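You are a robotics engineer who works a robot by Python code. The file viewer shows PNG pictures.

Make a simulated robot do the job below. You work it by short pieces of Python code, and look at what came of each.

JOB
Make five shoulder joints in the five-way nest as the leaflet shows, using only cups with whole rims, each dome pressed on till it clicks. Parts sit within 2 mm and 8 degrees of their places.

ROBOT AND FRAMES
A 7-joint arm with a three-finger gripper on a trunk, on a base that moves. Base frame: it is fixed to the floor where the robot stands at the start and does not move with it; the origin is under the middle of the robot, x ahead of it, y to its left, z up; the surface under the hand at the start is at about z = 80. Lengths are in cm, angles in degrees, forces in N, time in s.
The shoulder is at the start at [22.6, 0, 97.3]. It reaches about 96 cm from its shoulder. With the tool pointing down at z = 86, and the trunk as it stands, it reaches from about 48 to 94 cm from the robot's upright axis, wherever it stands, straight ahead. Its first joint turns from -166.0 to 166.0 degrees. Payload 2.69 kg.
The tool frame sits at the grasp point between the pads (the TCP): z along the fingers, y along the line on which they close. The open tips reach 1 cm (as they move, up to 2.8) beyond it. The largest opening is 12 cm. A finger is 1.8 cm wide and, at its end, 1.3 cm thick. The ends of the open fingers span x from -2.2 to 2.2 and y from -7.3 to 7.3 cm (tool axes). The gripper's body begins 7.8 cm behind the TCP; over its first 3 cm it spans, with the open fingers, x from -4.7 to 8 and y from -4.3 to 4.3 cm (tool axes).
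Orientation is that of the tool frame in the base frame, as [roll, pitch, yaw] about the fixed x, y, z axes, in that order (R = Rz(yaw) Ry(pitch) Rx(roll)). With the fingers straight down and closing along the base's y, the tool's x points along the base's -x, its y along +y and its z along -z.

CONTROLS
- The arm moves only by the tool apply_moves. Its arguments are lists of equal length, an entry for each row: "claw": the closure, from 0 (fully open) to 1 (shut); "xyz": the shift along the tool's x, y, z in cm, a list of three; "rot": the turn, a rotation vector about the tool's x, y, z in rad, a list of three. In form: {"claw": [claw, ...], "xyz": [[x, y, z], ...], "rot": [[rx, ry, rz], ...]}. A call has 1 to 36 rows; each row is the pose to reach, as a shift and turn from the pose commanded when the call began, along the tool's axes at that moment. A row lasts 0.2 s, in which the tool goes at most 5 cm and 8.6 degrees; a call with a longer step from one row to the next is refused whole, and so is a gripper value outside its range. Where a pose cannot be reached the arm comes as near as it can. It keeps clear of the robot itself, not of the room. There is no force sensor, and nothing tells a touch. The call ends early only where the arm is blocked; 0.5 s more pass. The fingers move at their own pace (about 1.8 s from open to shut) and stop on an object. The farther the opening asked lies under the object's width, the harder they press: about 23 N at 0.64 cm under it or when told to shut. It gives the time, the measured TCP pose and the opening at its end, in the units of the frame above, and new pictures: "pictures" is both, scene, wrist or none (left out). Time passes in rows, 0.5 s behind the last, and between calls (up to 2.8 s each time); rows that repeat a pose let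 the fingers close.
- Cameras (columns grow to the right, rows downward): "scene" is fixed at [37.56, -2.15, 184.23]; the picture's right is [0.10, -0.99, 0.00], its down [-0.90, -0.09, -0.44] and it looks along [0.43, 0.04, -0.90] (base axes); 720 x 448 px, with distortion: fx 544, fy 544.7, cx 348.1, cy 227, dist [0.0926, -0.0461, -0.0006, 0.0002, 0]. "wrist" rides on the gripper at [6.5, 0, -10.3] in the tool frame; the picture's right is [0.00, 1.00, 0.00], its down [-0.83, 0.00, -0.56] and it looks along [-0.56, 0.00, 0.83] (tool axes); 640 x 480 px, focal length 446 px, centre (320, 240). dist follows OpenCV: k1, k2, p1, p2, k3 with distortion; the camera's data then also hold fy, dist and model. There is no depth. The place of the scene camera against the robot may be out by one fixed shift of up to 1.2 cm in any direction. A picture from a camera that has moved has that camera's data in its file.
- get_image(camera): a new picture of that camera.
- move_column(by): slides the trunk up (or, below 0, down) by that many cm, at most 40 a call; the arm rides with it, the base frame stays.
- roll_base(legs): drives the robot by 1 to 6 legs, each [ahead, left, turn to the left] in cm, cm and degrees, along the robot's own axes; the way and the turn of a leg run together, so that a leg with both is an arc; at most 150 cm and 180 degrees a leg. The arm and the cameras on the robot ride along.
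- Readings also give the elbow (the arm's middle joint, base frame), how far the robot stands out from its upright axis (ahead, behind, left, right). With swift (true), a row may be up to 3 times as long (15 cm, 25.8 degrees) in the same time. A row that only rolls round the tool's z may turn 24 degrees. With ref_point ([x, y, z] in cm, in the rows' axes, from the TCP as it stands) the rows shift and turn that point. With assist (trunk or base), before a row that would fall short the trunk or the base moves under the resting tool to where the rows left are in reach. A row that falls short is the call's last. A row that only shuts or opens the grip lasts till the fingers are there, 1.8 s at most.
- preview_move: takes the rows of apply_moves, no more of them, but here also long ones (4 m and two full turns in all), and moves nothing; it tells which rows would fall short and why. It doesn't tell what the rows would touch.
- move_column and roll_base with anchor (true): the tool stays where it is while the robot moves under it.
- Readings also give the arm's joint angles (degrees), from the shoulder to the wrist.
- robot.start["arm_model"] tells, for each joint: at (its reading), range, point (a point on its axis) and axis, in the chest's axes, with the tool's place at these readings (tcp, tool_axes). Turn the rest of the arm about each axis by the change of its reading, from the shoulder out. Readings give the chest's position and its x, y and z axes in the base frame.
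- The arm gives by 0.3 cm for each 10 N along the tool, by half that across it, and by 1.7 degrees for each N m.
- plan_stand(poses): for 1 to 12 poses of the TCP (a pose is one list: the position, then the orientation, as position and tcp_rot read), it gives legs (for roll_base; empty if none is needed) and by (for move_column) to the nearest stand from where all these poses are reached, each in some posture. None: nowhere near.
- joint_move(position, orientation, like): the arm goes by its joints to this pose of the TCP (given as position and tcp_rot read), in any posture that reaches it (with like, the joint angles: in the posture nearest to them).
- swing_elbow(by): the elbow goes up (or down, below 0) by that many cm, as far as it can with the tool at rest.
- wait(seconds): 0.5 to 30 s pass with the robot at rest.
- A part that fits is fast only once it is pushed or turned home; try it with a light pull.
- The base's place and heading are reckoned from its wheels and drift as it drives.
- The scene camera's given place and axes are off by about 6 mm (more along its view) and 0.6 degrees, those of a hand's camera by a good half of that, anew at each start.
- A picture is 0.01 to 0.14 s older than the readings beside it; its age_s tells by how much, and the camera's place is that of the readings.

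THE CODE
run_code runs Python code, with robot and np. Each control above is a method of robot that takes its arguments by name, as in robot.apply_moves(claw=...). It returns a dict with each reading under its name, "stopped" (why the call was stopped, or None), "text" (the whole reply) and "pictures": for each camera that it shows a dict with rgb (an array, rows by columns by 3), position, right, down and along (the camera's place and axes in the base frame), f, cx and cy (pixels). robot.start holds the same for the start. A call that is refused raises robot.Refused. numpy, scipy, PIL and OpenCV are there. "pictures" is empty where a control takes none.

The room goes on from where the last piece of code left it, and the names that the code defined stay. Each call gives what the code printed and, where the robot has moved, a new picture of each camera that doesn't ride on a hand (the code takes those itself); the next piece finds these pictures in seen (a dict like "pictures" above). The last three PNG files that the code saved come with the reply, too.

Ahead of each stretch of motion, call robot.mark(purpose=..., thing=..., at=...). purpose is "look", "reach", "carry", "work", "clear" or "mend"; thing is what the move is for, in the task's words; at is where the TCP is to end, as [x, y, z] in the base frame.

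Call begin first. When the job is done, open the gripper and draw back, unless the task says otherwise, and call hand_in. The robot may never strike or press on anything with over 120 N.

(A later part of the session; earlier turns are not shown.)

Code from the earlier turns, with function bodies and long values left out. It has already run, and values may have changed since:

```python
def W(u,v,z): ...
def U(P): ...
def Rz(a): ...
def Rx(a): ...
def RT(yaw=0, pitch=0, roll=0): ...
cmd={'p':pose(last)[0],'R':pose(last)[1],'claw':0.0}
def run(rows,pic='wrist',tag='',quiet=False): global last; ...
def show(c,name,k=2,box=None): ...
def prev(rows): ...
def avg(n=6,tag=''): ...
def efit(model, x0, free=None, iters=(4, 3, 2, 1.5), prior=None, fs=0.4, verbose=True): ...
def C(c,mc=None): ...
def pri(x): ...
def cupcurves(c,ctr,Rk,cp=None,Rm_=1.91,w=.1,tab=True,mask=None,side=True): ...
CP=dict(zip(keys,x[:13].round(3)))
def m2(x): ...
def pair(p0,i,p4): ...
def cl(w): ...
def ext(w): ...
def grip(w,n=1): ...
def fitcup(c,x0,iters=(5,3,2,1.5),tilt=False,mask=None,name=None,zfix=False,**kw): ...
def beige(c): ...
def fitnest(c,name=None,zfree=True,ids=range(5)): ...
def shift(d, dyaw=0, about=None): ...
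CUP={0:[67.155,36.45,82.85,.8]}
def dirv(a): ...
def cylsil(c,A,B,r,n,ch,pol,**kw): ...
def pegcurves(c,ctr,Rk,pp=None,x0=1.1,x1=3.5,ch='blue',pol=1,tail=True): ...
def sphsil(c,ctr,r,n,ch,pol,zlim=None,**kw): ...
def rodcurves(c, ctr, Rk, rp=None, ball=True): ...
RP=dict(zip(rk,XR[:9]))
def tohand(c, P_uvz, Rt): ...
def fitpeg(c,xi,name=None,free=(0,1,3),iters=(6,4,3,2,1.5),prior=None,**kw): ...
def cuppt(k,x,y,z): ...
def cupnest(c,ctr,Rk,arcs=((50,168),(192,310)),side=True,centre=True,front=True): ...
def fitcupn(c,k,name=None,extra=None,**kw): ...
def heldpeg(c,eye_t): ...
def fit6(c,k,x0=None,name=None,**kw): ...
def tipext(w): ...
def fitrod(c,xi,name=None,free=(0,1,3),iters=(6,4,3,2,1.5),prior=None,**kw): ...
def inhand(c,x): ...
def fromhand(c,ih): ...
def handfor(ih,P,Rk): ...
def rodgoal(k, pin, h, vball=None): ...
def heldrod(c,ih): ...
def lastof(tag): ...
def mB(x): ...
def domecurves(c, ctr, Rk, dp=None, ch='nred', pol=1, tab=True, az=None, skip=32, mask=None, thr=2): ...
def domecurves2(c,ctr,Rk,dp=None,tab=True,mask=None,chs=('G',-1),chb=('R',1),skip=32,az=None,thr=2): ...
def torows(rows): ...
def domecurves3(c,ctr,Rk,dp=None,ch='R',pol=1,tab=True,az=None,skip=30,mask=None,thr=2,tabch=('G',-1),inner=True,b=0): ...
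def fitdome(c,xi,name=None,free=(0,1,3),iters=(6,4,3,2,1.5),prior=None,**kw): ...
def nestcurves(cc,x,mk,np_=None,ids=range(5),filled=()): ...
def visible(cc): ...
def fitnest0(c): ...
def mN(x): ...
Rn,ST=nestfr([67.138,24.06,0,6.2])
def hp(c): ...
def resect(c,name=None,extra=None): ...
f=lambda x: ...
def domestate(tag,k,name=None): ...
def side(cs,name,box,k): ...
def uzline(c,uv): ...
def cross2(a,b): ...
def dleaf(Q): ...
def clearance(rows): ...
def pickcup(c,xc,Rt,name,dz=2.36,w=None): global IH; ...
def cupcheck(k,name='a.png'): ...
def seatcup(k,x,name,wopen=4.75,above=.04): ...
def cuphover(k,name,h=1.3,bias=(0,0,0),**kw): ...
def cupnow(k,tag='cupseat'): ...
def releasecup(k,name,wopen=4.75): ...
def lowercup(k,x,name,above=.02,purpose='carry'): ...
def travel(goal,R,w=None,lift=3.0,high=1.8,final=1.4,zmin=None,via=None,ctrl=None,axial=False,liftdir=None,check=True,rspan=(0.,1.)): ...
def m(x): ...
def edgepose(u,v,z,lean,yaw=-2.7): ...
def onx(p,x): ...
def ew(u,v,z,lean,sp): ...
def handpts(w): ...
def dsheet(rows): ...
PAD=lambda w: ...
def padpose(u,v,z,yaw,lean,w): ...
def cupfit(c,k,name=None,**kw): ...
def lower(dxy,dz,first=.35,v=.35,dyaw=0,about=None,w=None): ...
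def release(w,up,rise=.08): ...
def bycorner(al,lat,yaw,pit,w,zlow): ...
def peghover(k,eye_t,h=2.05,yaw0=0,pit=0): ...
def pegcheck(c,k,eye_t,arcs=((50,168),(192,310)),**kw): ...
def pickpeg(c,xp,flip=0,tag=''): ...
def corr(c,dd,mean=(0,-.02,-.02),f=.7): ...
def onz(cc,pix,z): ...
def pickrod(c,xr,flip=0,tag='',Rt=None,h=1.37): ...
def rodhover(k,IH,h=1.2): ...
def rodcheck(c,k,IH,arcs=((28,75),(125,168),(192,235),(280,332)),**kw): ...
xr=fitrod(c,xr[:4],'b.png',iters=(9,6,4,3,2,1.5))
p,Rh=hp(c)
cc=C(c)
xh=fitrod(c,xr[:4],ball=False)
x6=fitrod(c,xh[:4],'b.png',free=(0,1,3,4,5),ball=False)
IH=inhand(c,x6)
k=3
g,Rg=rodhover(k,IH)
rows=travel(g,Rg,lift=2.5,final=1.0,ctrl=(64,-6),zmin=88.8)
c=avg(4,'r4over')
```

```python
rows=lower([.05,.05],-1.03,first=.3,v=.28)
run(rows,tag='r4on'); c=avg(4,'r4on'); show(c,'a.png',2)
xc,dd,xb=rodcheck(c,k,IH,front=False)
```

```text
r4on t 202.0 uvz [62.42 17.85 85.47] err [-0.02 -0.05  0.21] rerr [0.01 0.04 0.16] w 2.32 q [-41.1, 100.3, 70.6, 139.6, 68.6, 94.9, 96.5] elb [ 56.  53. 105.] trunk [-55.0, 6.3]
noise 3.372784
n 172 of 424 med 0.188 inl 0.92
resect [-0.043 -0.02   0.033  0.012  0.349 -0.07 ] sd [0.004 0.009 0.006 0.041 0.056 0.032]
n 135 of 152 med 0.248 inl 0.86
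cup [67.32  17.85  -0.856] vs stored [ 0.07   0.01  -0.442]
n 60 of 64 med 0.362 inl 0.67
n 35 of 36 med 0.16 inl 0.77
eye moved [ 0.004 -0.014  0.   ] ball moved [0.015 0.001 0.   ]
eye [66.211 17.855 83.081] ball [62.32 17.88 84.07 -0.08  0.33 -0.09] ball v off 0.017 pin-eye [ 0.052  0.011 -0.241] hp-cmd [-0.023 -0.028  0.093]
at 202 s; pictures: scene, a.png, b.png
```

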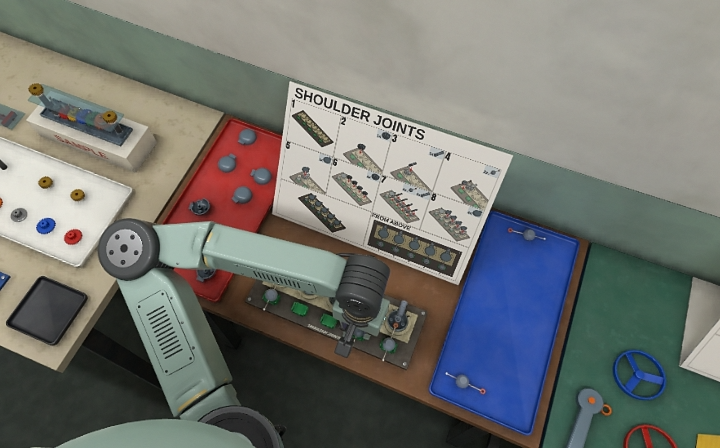

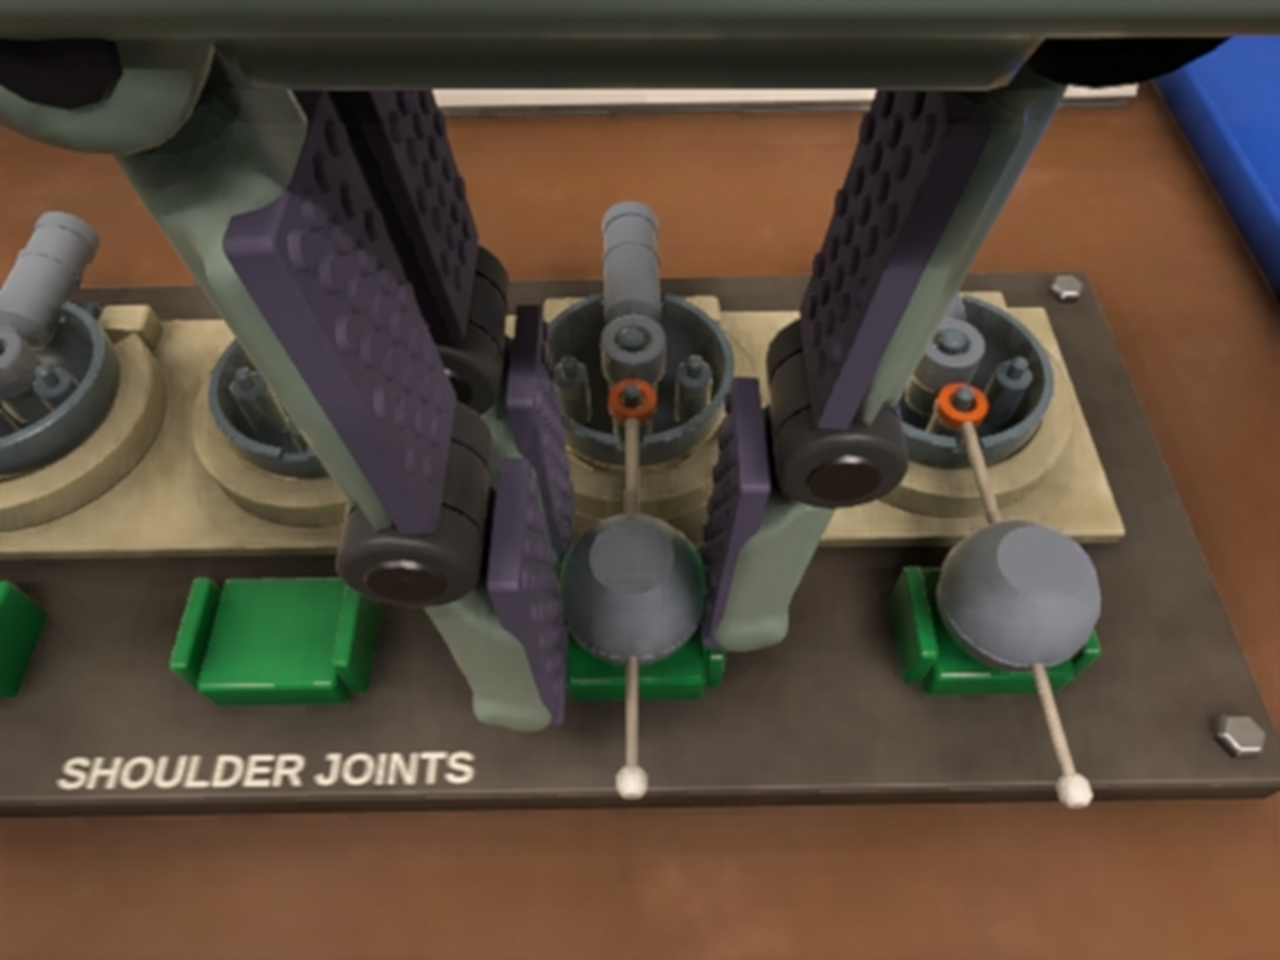

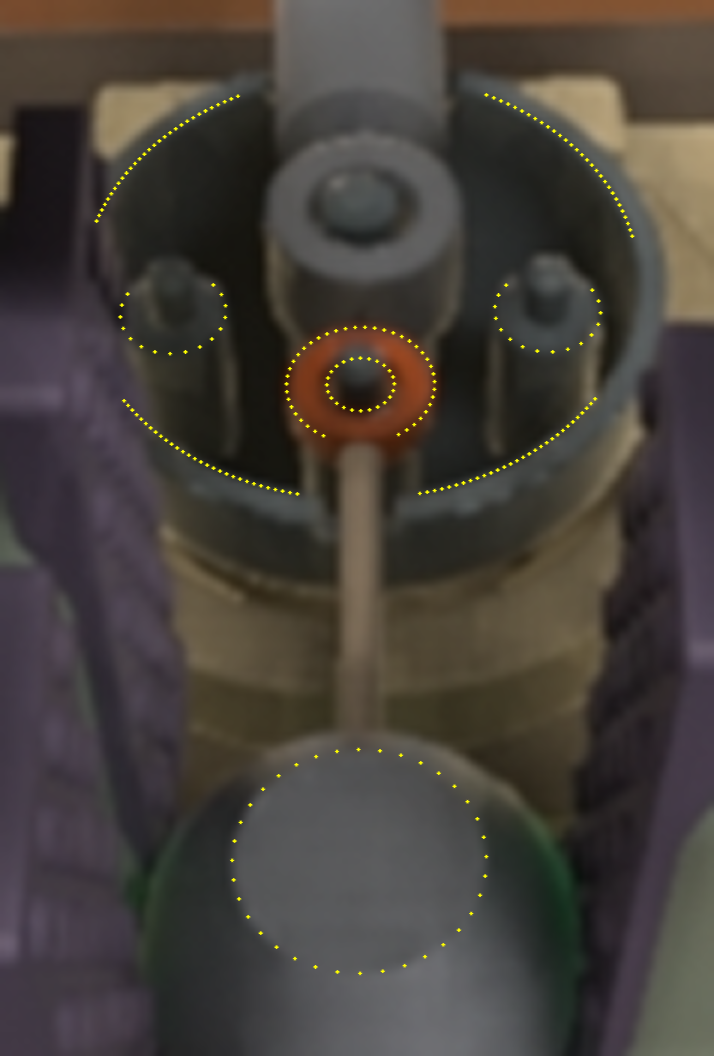

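```python
rows=release(3.2,2.6,rise=-.02)
robot.mark(purpose='clear',thing='rod',at=[float(x) for x in rows[-1][0]])
run(rows,tag='r4rel'); c=avg(4,'r4rel'); show(c,'a.png',2)
def rodseated(c,k):
    resect(c); xc=cupfit(c,k,arcs=((28,75),(125,168),(192,235),(280,332)),front=False)
    xq=fitrod(c,[CUP[k][0]-4.95,ST[k][1],83.9,0],'b.png',free=(0,1,2,3),ball=False); e=xq[:3]+Rz(xq[3])@[RP['L'],0,RP['ez']]; print(xq.round(2),'eye-pin',(e-(xc[:3]+Rz(xc[3])@[CP['fx'],0,0])).round(3)); return xc
xc=rodseated(c,k)
q=lastof('p5grip'); print(fitrod(q,[95.2,-6.92,82.52,96.7]).round(2))
xr=np.array([95.2,-6.9,82.52,96.7]); Rg=RT(xr[3],0,-9); gp=W(xr[0],xr[1],81.42)-Rg[:,2]*2.5; g=gp-Rg[:,2]*2.7
rows=travel(g,Rg,w=3.1,lift=.4,check=False,final=1.2,zmin=88.6,ctrl=(70,-12),axial=True); print(dsheet(rows)); print([U(r[0]).round(1).tolist() for r in rows]); r=rows+[(gp,Rg,cl(3.1))]; print(prev(r),clearance(r),U(gp))
```

```text
r4rel t 203.8 uvz [62.2  17.85 88.  ] err [-0.24 -0.06  0.16] rerr [-0.09 -0.06  0.06] w 3.13 q [-41.1, 101.8, 66.5, 137.8, 64.6, 96.9, 97.0] elb [ 55.  53. 106.] trunk [-55.0, 6.3]
noise 1.499458
n 202 of 424 med 0.153 inl 0.89
resect [ 0.051 -0.014  0.112 -0.005  0.219 -0.026] sd [0.005 0.007 0.006 0.03  0.051 0.019]
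n 149 of 152 med 0.266 inl 0.97
cup [67.31  17.853 -0.639] vs stored [ 0.06   0.013 -0.226]
n 112 of 124 med 0.189 inl 0.88
[62.35 17.89 83.99 -0.68  0.    0.  ] eye-pin [-0.013 -0.021  0.188]
n 69 of 152 med 0.273 inl 0.72
[95.32 -6.98 82.52 94.18  0.    0.  ]
18 every row is in reach {'leaf': (5.1, 17), 'wall': (1.9, 17), 'wrist-leaf': (5.4, 17), 'arm-leaf': (6.0, 17), 'low': (83.2, 17), 'reach': (66.4, 16)}
[15.56, 15.36, 14.7, 13.73, 12.15, 10.71, 9.69, 8.67, 7.81, 7.3, 7.18, 7.03, 6.2, 5.74, 5.46, 5.28, 5.21, 5.22]
[[62.6, 17.3, 88.1], [63.3, 15.0, 88.8], [64.5, 11.4, 89.2], [66.0, 8.0, 89.2], [67.6, 4.8, 89.2], [69.4, 2.0, 89.2], [71.3, -0.4, 89.2], [73.4, -2.5, 89.2], [75.7, -4.2, 89.2], [78.2, -5.6, 89.2], [80.8, -6.6, 89.2], [83.6, -7.3, 89.2], [86.5, -7.6, 89.2], [89.6, -7.5, 89.2], [92.3, -7.3, 88.7], [93.8, -7.1, 87.7], [94.3, -7.0, 86.8], [94.4, -7.0, 86.6]]
every row is in reach {'leaf': (5.0, 18), 'wall': (1.5, 18), 'wrist-leaf': (4.4, 18), 'arm-leaf': (4.3, 18), 'low': (80.5, 18), 'reach': (66.4, 16)} [94.8115847  -6.94562831 83.88922085]
at 204 s; pictures: scene, a.png, b.png
```

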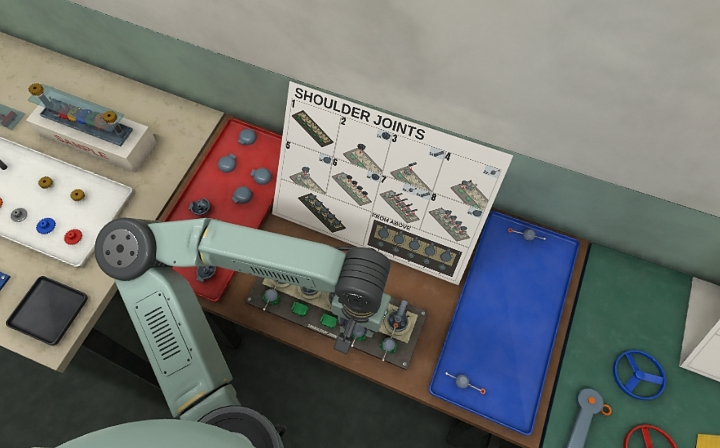

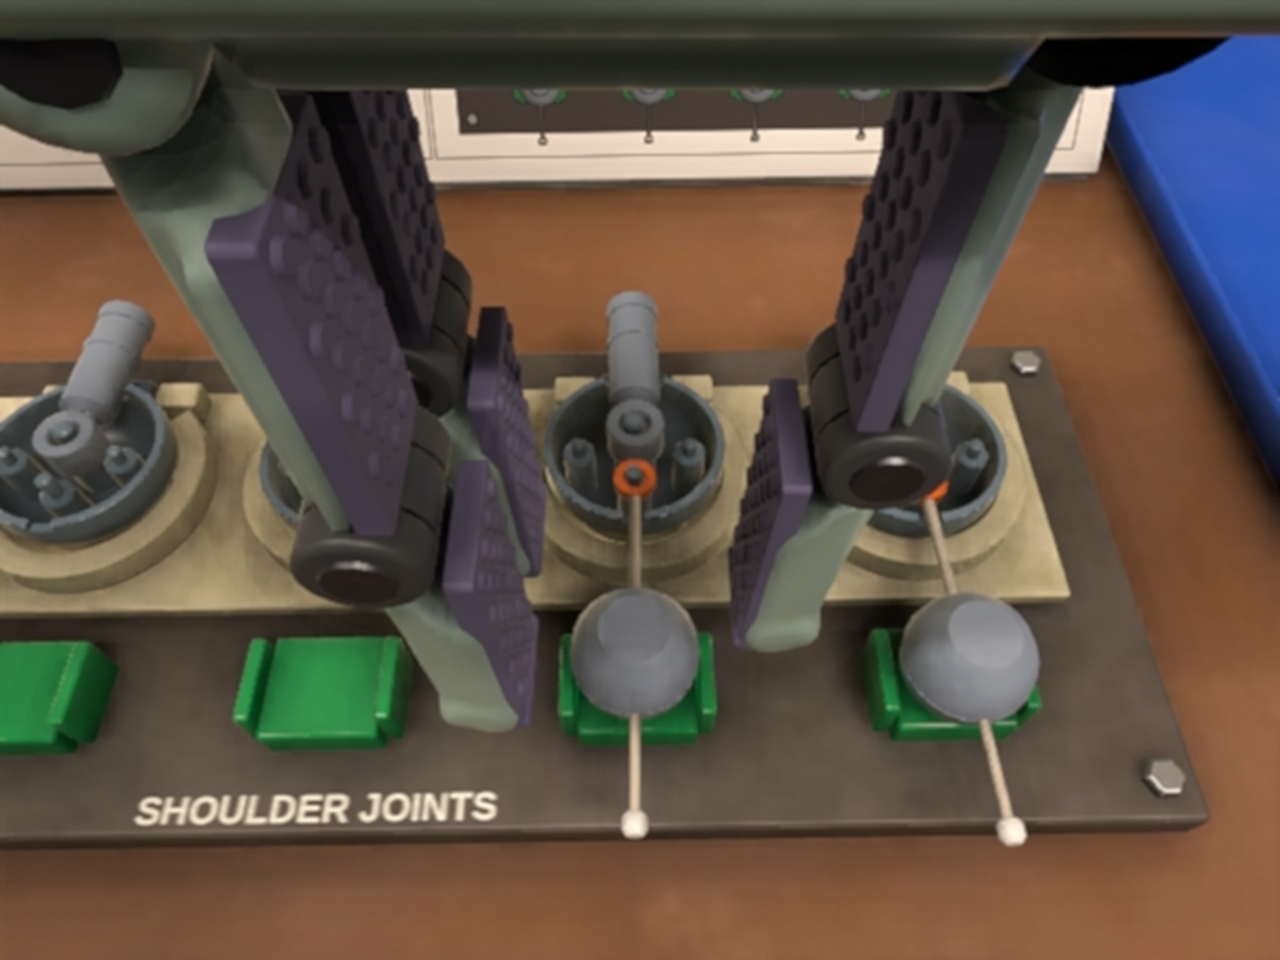

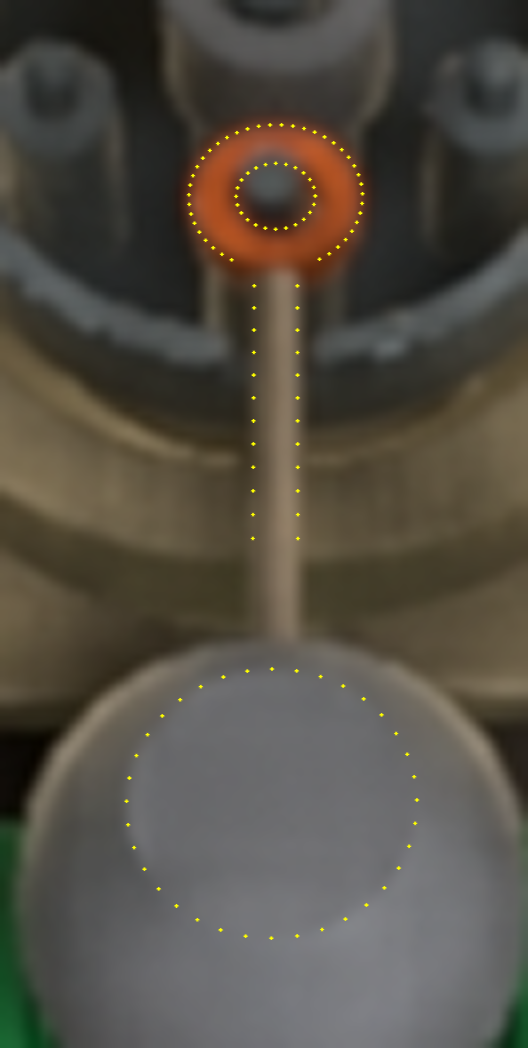

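```python
robot.mark(purpose='reach',thing='rod',at=[float(x) for x in gp])
run(rows,tag='r5hov'); c=avg(4,'r5hov'); show(c,'a.png',2)
xr=fitrod(c,xr[:4],'b.png',iters=(9,6,4,3,2,1.5)); p,Rh=hp(c); print(xr.round(3),U(p).round(3),Rh.T@(W(*xr[:3])-[0,0,1.1]-p))
```

```text
r5hov t 207.9 uvz [94.31 -7.14 86.52] err [-0.08 -0.14 -0.04] rerr [-0.2  -0.02  0.  ] w 3.13 q [17.1, 105.7, 96.0, 58.3, 81.7, 89.3, 25.3] elb [ 69.  21. 107.] trunk [-55.0, 6.3]
noise 1.5056635
n 132 of 152 med 0.181 inl 0.91
[95.424 -6.956 82.52  96.82   0.     0.   ] [94.347 -7.102 86.521] [-0.02592707 -0.27296927  5.20854371]
at 208 s; pictures: scene, a.png, b.png
```

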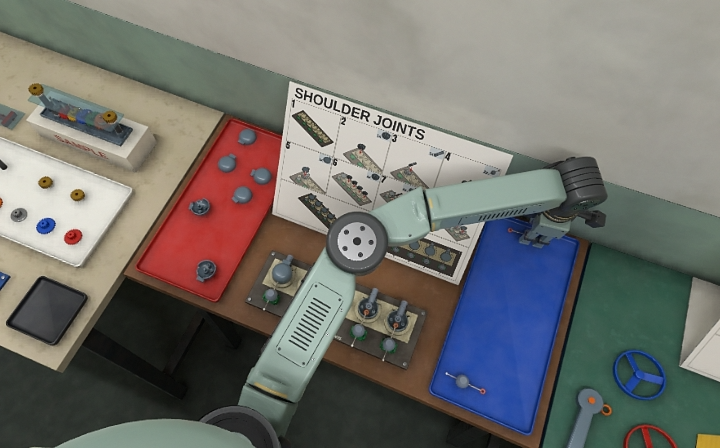

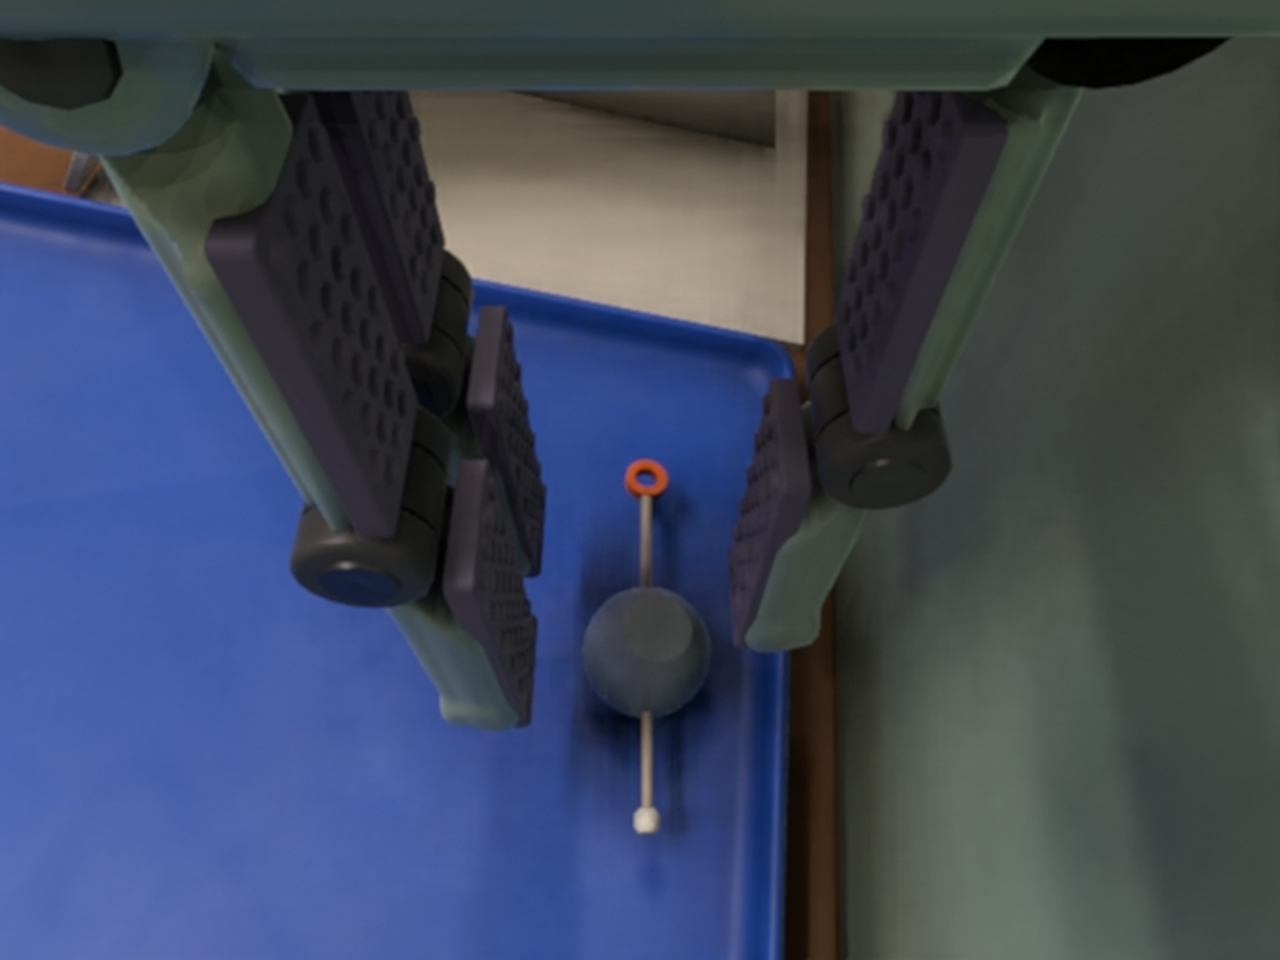

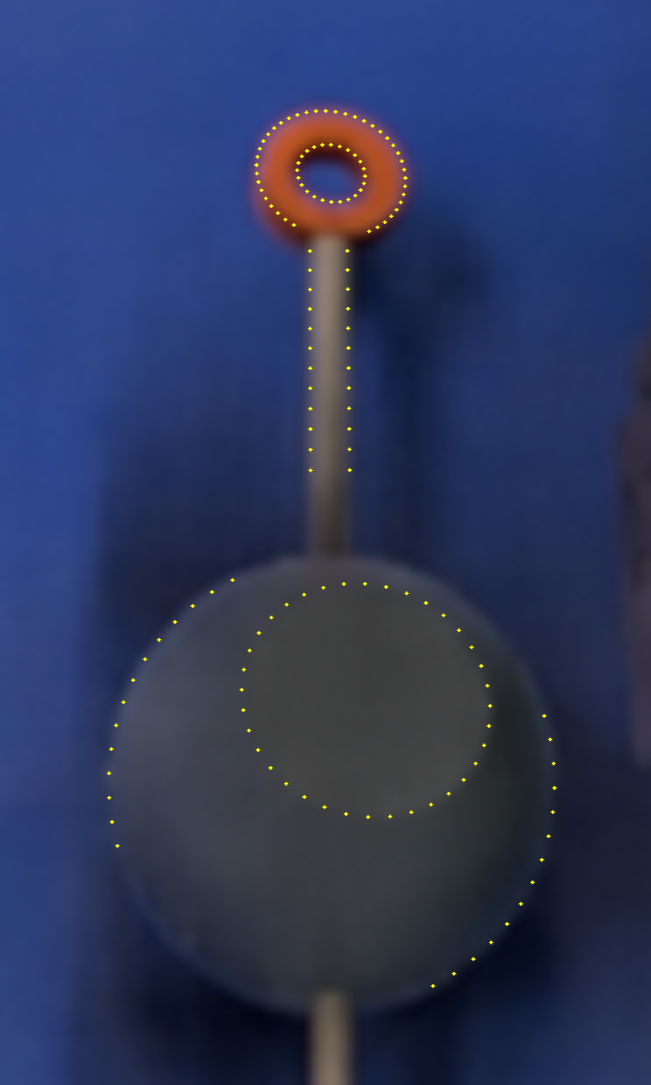

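```python
Rt=RT(xr[3],0,-9)
c=pickrod(c,xr,tag='r5grip',Rt=Rt,h=1.40); show(c,'a.png',2)
xh=fitrod(c,xr[:4],ball=False); x6=fitrod(c,xh[:4],'b.png',free=(0,1,3,4,5),ball=False); xz=fitrod(c,xh[:4],free=(0,1,2,3,5),ball=False); IH=inhand(c,x6); print(xh.round(3),x6.round(2),xz.round(2),U(hp(c)[0]).round(3),IH[0].round(3))
```

```text
r5grip t 210.0 uvz [95.14 -6.95 84.09] err [ 0.11 -0.05  0.17] rerr [-0.29 -0.05 -0.01] w 2.26 q [17.2, 103.7, 97.1, 57.6, 82.7, 87.4, 25.9] elb [ 69.  21. 105.] trunk [-55.0, 6.3]
noise 3.2573178
n 119 of 124 med 0.3 inl 0.91
n 121 of 124 med 0.227 inl 0.9
n 122 of 124 med 0.209 inl 0.89
[95.48  -6.978 82.52  98.046  0.     0.   ] [95.48 -6.96 82.52 97.62  0.37  1.22] [95.49 -6.92 82.43 97.72  0.    1.24] [95.044 -6.936 83.985] [ 0.073 -0.197  1.514]
at 210 s; pictures: scene, a.png, b.png
```

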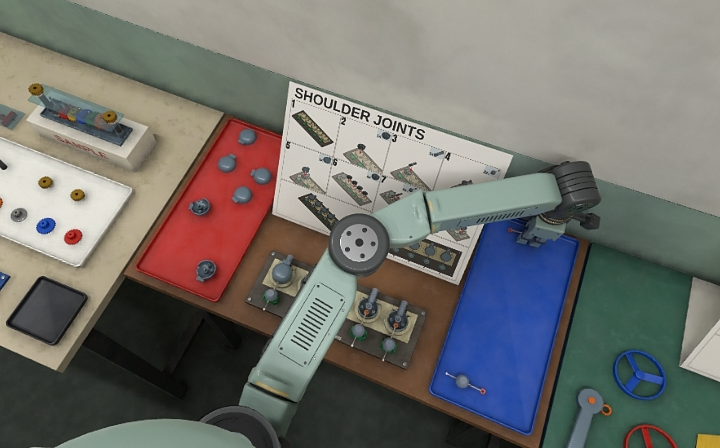

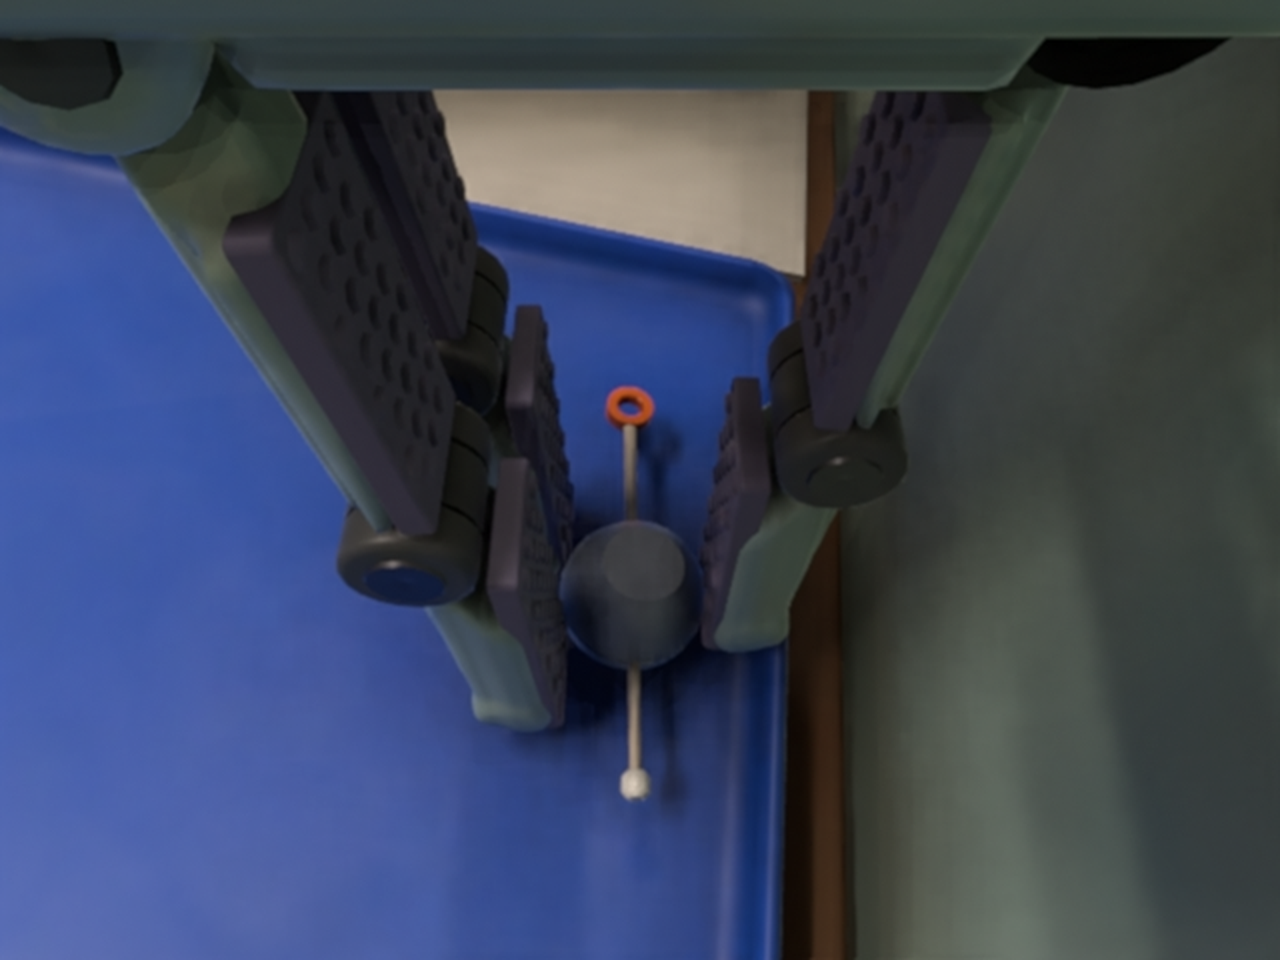

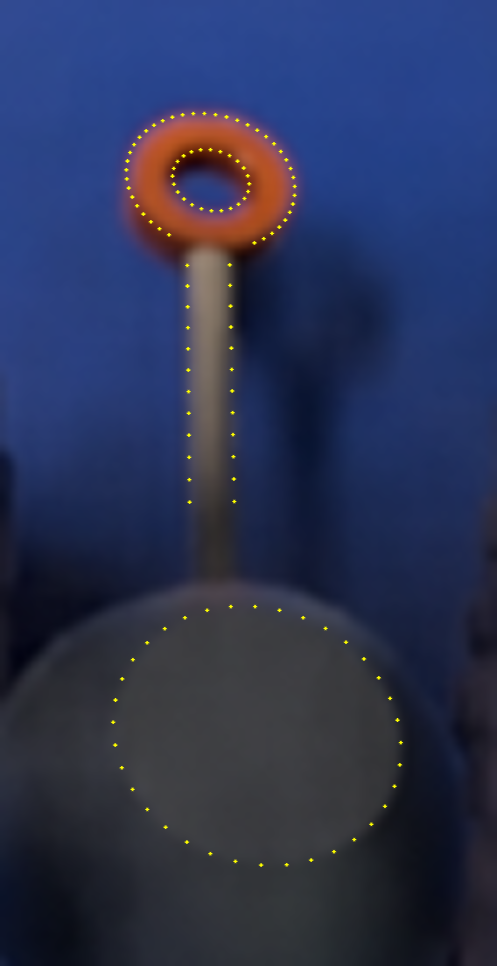

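```python
xm=(x6+xz)/2; IH=inhand(c,xm); print(IH[0].round(3))
k=2
P,yw=rodgoal(k,cuppt(k,CP['fx'],0,0),1.2)
for rho in (-2,2):
    g,Rg=handfor(IH,P,Rz(yw)@Rx(rho)); print(rho,np.degrees(np.arcsin(U(Rg[:,2])[1])))
rho=min((-2,2),key=lambda r: abs(U(handfor(IH,P,Rz(yw)@Rx(r))[1][:,2])[1]))
Rk=Rz(yw)@Rx(rho); P=cuppt(k,CP['fx'],0,1.2)-Rk@[RP['L'],0,RP['ez']]; g,Rg=handfor(IH,P,Rk)
rows=travel(g,Rg,lift=2.5,final=1.0,ctrl=(63,-9),zmin=88.8,liftdir=-cmd['R'][:,2],rspan=(.12,1)); print([U(r[0]).round(1).tolist() for r in rows])
robot.mark(purpose='carry',thing='rod',at=[float(x) for x in g+[0,0,-1.0]])
run(rows,tag='r5over'); c=avg(4,'r5over'); show(c,'a.png',2)
xc,dd,xb=rodcheck(c,k,IH,front=False)
```

```text
[ 0.051 -0.198  1.558]
-2 -12.156814048201525
2 -8.156898054218606
20 every row is in reach {'leaf': (5.0, 0), 'wall': (1.4, 0), 'wrist-leaf': (4.5, 0), 'arm-leaf': (4.5, 0), 'low': (81.2, 0), 'reach': (66.5, 0)}
[[95.0, -6.9, 84.4], [94.4, -6.9, 85.7], [92.3, -7.0, 87.4], [88.6, -6.9, 88.6], [84.7, -6.4, 88.8], [81.2, -5.7, 88.8], [78.2, -4.7, 88.8], [75.4, -3.4, 88.8], [72.9, -1.7, 88.8], [70.6, 0.2, 88.8], [68.6, 2.4, 88.8], [66.9, 5.0, 88.8], [65.5, 7.9, 88.8], [64.3, 11.1, 88.8], [63.4, 14.6, 88.8], [62.8, 18.3, 88.8], [62.4, 21.6, 88.5], [62.3, 23.7, 87.6], [62.2, 24.4, 86.8], [62.2, 24.4, 86.5]]
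r5over t 214.4 uvz [62.13 24.31 86.43] err [-0.12 -0.13 -0.09] rerr [-0.14  0.14 -0.03] w 2.26 q [-57.9, 90.9, 64.8, 140.3, 66.2, 97.4, 112.2] elb [46. 59. 99.] trunk [-55.0, 6.3]
noise 2.7236648
n 215 of 548 med 0.12 inl 0.93
resect [-0.004  0.037 -0.014 -0.024  0.182 -0.016] sd [0.003 0.004 0.004 0.019 0.031 0.014]
n 132 of 152 med 0.197 inl 0.95
cup [67.156 24.02  -0.504] vs stored [ 0.022 -0.    -0.131]
n 63 of 64 med 0.273 inl 0.86
n 33 of 36 med 0.141 inl 0.97
eye moved [-0.005 -0.006  0.   ] ball moved [0.006 0.002 0.   ]
eye [66.003 24.023 83.978] ball [62.12 24.02 84.97 -0.28  0.36  1.81] ball v off -0.042 pin-eye [ 0.096  0.006 -1.138] hp-cmd [-0.053  0.006 -0.039]
at 214 s; pictures: scene, a.png, b.png
```

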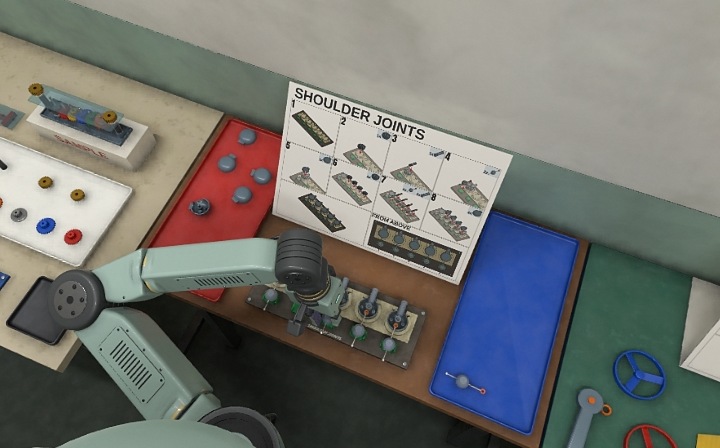

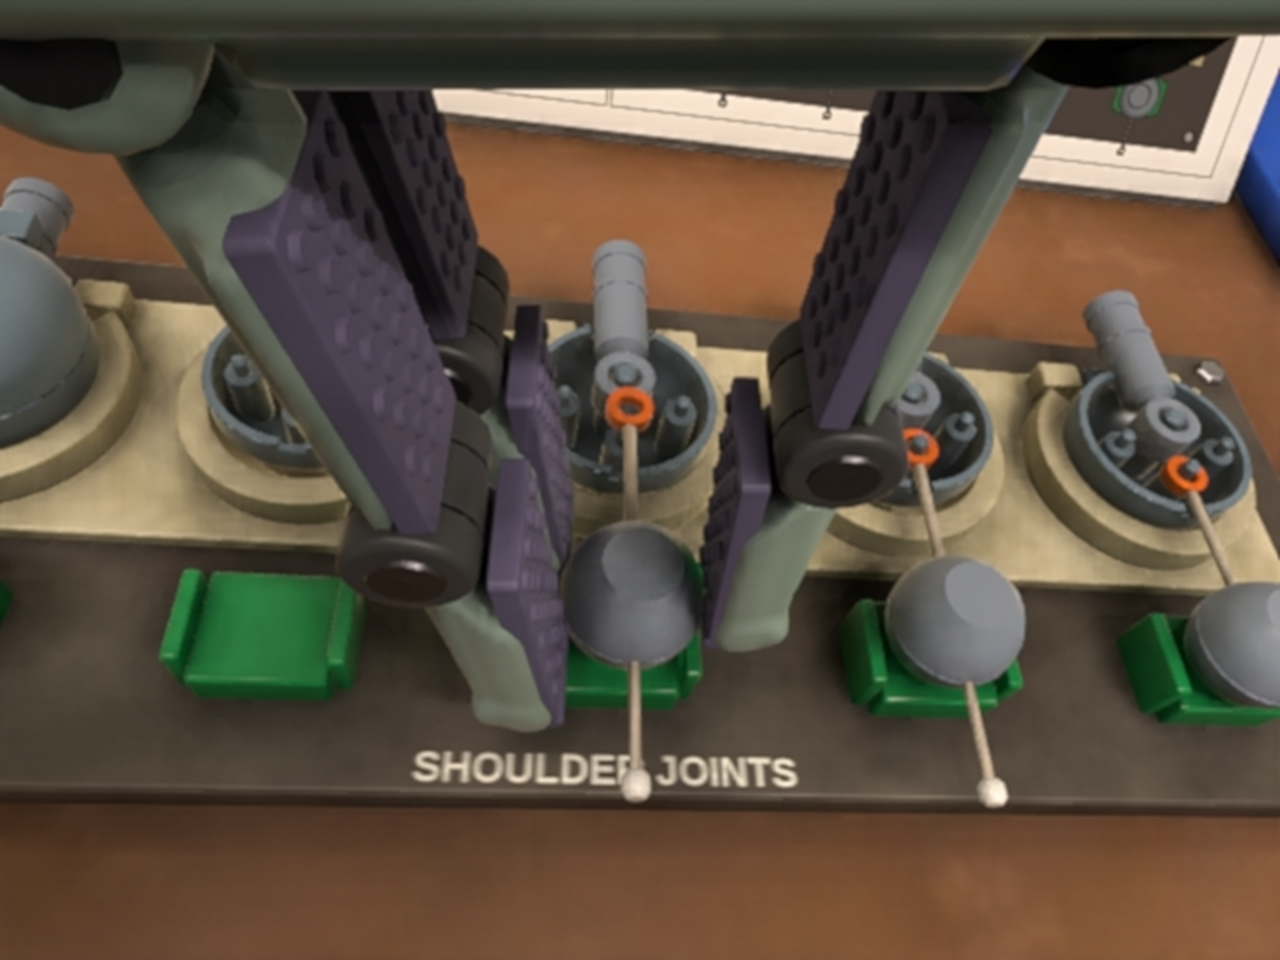

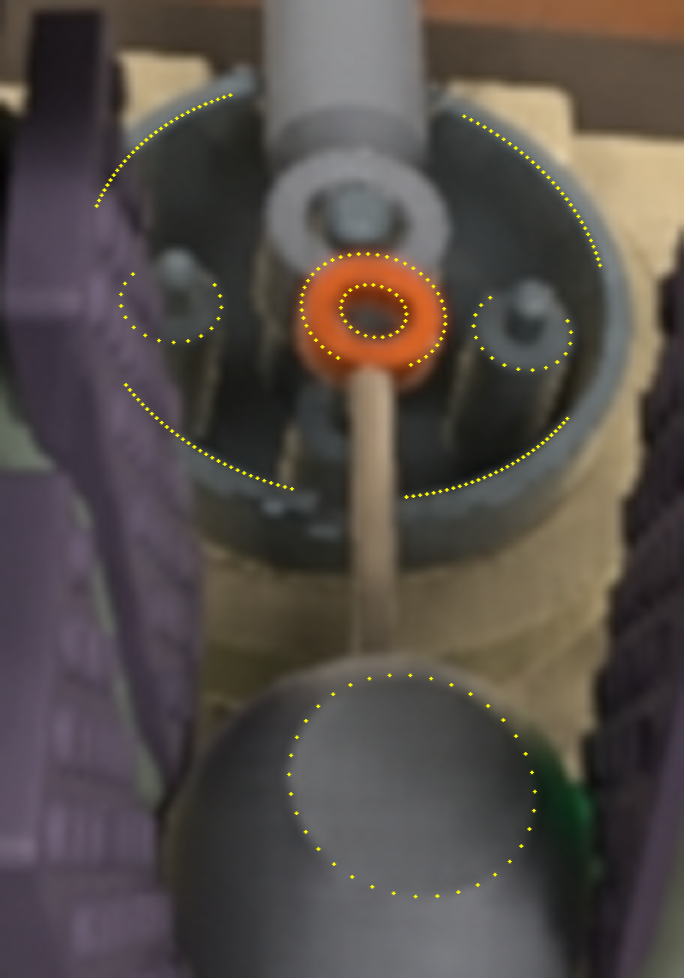

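```python
rows=lower([.075,.01],-.9,first=.25,v=.25)
run(rows,tag='r5on'); c=avg(4,'r5on'); show(c,'a.png',2)
xc,dd,xb=rodcheck(c,k,IH,front=False); p,Rh=hp(c); print('lowest',U(p+handpts(2.3)@Rh.T)[:,2].min())
```

```text
r5on t 215.5 uvz [62.26 24.45 85.82] err [-0.06  0.01  0.2 ] rerr [-0.24  0.14  0.07] w 2.26 q [-58.1, 90.2, 66.1, 140.7, 67.6, 97.0, 112.4] elb [46. 59. 99.] trunk [-55.0, 6.3]
noise 2.0652206
n 199 of 548 med 0.137 inl 0.9
resect [ 0.034  0.082 -0.025 -0.084  0.101 -0.03 ] sd [0.003 0.007 0.004 0.032 0.035 0.023]
n 146 of 152 med 0.24 inl 0.92
cup [67.162 24.027 -0.527] vs stored [ 0.029  0.006 -0.153]
n 64 of 64 med 0.259 inl 0.83
n 34 of 36 med 0.198 inl 0.85
eye moved [-0.006 -0.01   0.   ] ball moved [0.009 0.003 0.   ]
eye [66.111 24.061 83.152] ball [62.23 24.06 84.14 -0.28  0.34  1.72] ball v off 0.001 pin-eye [-0.006 -0.024 -0.312] hp-cmd [-0.02   0.042  0.032]
lowest 82.36213175226256
at 216 s; pictures: scene, a.png, b.png
```

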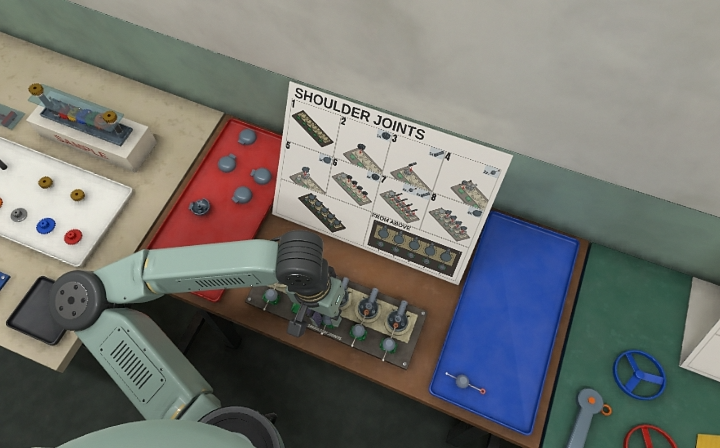

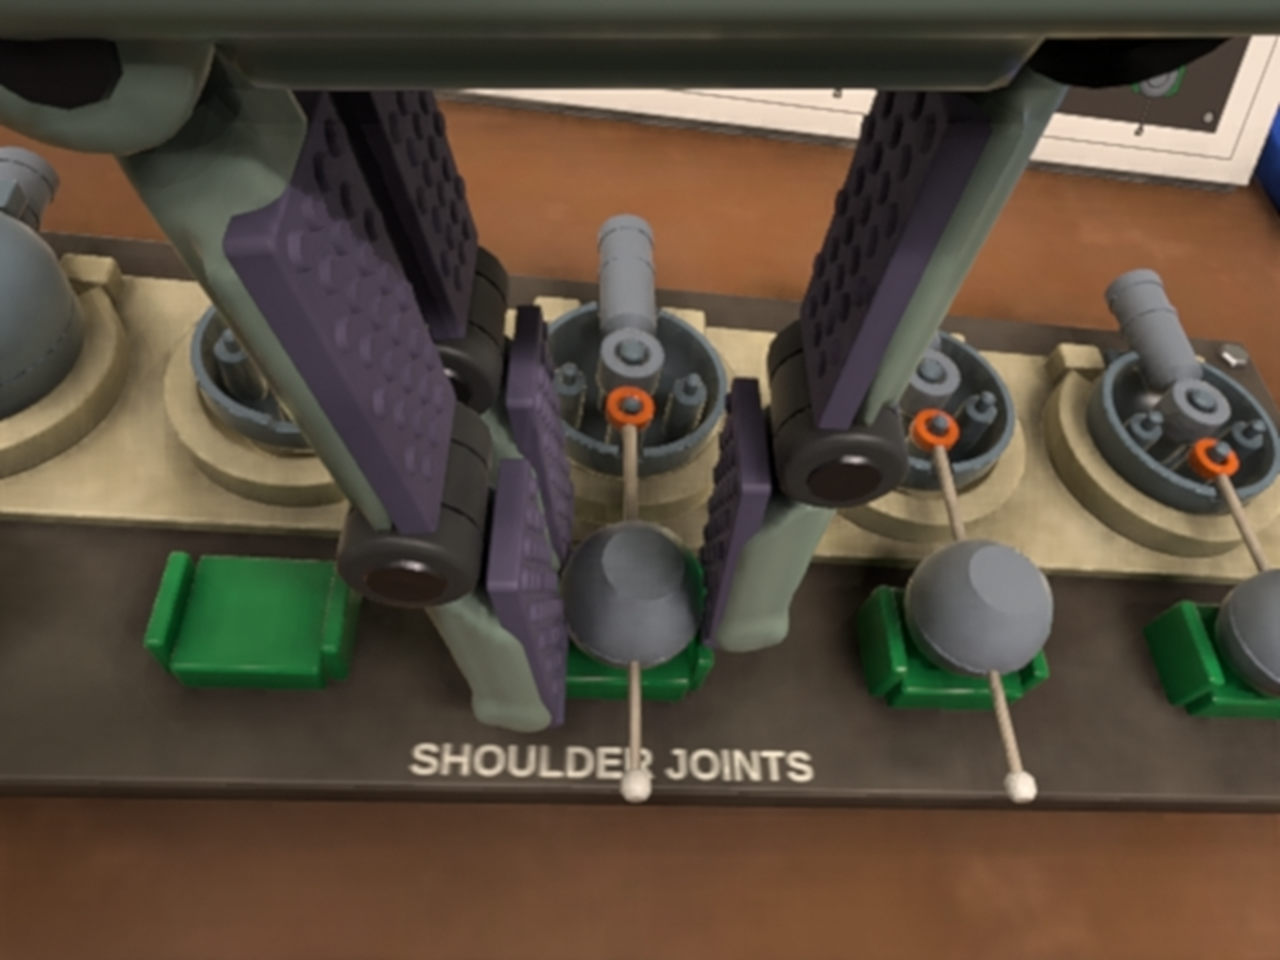

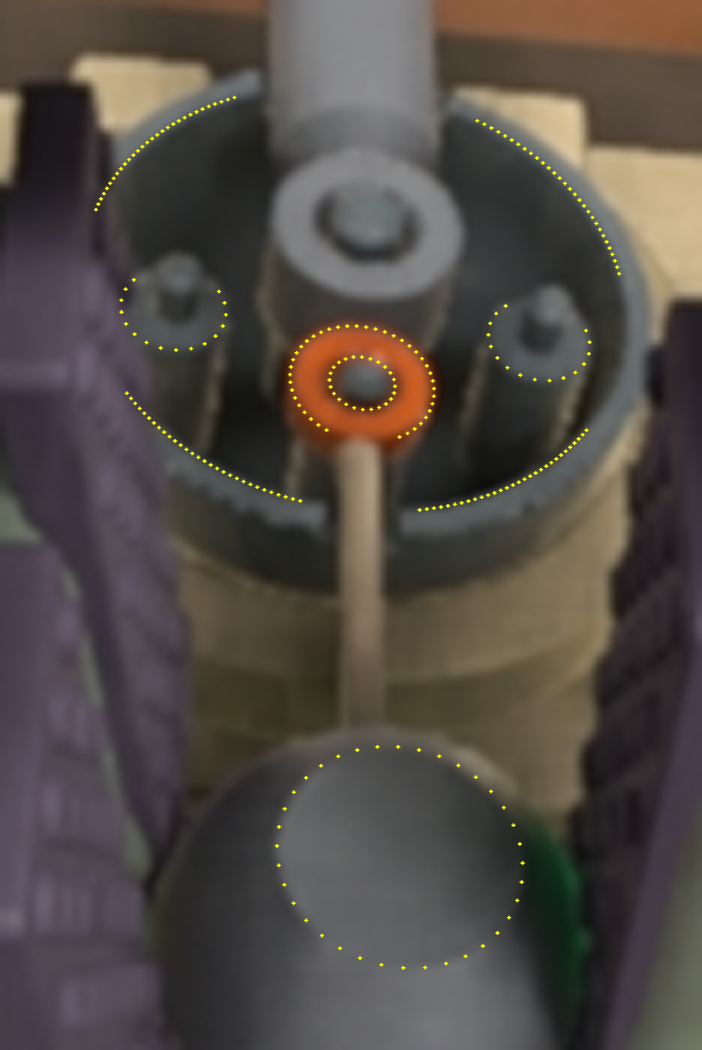

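```python
p0=cmd['p']-[0,0,.09]; R0=cmd['R'].copy(); ax=-R0[:,2]
rows=[(p0,R0,cmd['claw']),(p0,R0,cl(3.1)),(p0,R0,cl(3.1))]+[(p0+ax*s,R0,cl(3.1)) for s in (.5,1.5,2.5)]
robot.mark(purpose='clear',thing='rod',at=[float(x) for x in rows[-1][0]])
run(rows,tag='r5rel'); c=avg(4,'r5rel'); show(c,'a.png',2)
xc=rodseated(c,k)
xr=np.array([61.55,-3.05,82.52,-93.8]); g=W(xr[0],xr[1],86.6); Rg=RT(xr[3]+180)
rows=travel(g,Rg,w=3.3,lift=.6,check=False,final=1.2,zmin=88.8); print([U(r[0]).round(1).tolist() for r in rows]); r=rows+[(g-[0,0,2.7],Rg,cl(3.3))]; print(prev(r),clearance(r))
```

```text
r5rel t 217.3 uvz [62.4  24.8  87.93] err [ 0.07 -0.   -0.07] rerr [-0.24  0.04  0.07] w 3.09 q [-57.9, 91.8, 62.4, 138.9, 64.0, 98.6, 112.7] elb [ 46.  59. 100.] trunk [-55.0, 6.3]
noise 4.808601
n 247 of 548 med 0.118 inl 0.91
resect [0.011 0.025 0.043 0.018 0.189 0.06 ] sd [0.004 0.004 0.004 0.017 0.032 0.012]
n 149 of 152 med 0.247 inl 0.99
cup [67.165 24.02  -0.466] vs stored [ 0.031 -0.    -0.093]
n 123 of 124 med 0.164 inl 0.9
[62.26 24.08 83.96 -0.29  0.    0.  ] eye-pin [0.042 0.033 0.152]
16 every row is in reach {'leaf': (15.7, 0), 'wall': (30.9, 0), 'wrist-leaf': (24.5, 0), 'arm-leaf': (19.5, 14), 'low': (83.5, 15), 'reach': (41.3, 13)}
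[[62.3, 24.4, 88.4], [62.3, 22.7, 89.1], [62.2, 20.2, 89.5], [62.1, 18.0, 89.6], [62.1, 15.8, 89.6], [62.0, 13.6, 89.6], [62.0, 11.5, 89.6], [61.9, 9.3, 89.6], [61.8, 7.1, 89.6], [61.8, 5.0, 89.6], [61.7, 2.8, 89.6], [61.7, 0.6, 89.6], [61.6, -1.4, 89.0], [61.6, -2.7, 87.8], [61.5, -3.0, 86.9], [61.5, -3.0, 86.6]]
every row is in reach {'leaf': (14.7, 16), 'wall': (30.9, 0), 'wrist-leaf': (23.6, 16), 'arm-leaf': (19.5, 14), 'low': (80.8, 16), 'reach': (41.3, 13)}
at 217 s; pictures: scene, a.png, b.png
```

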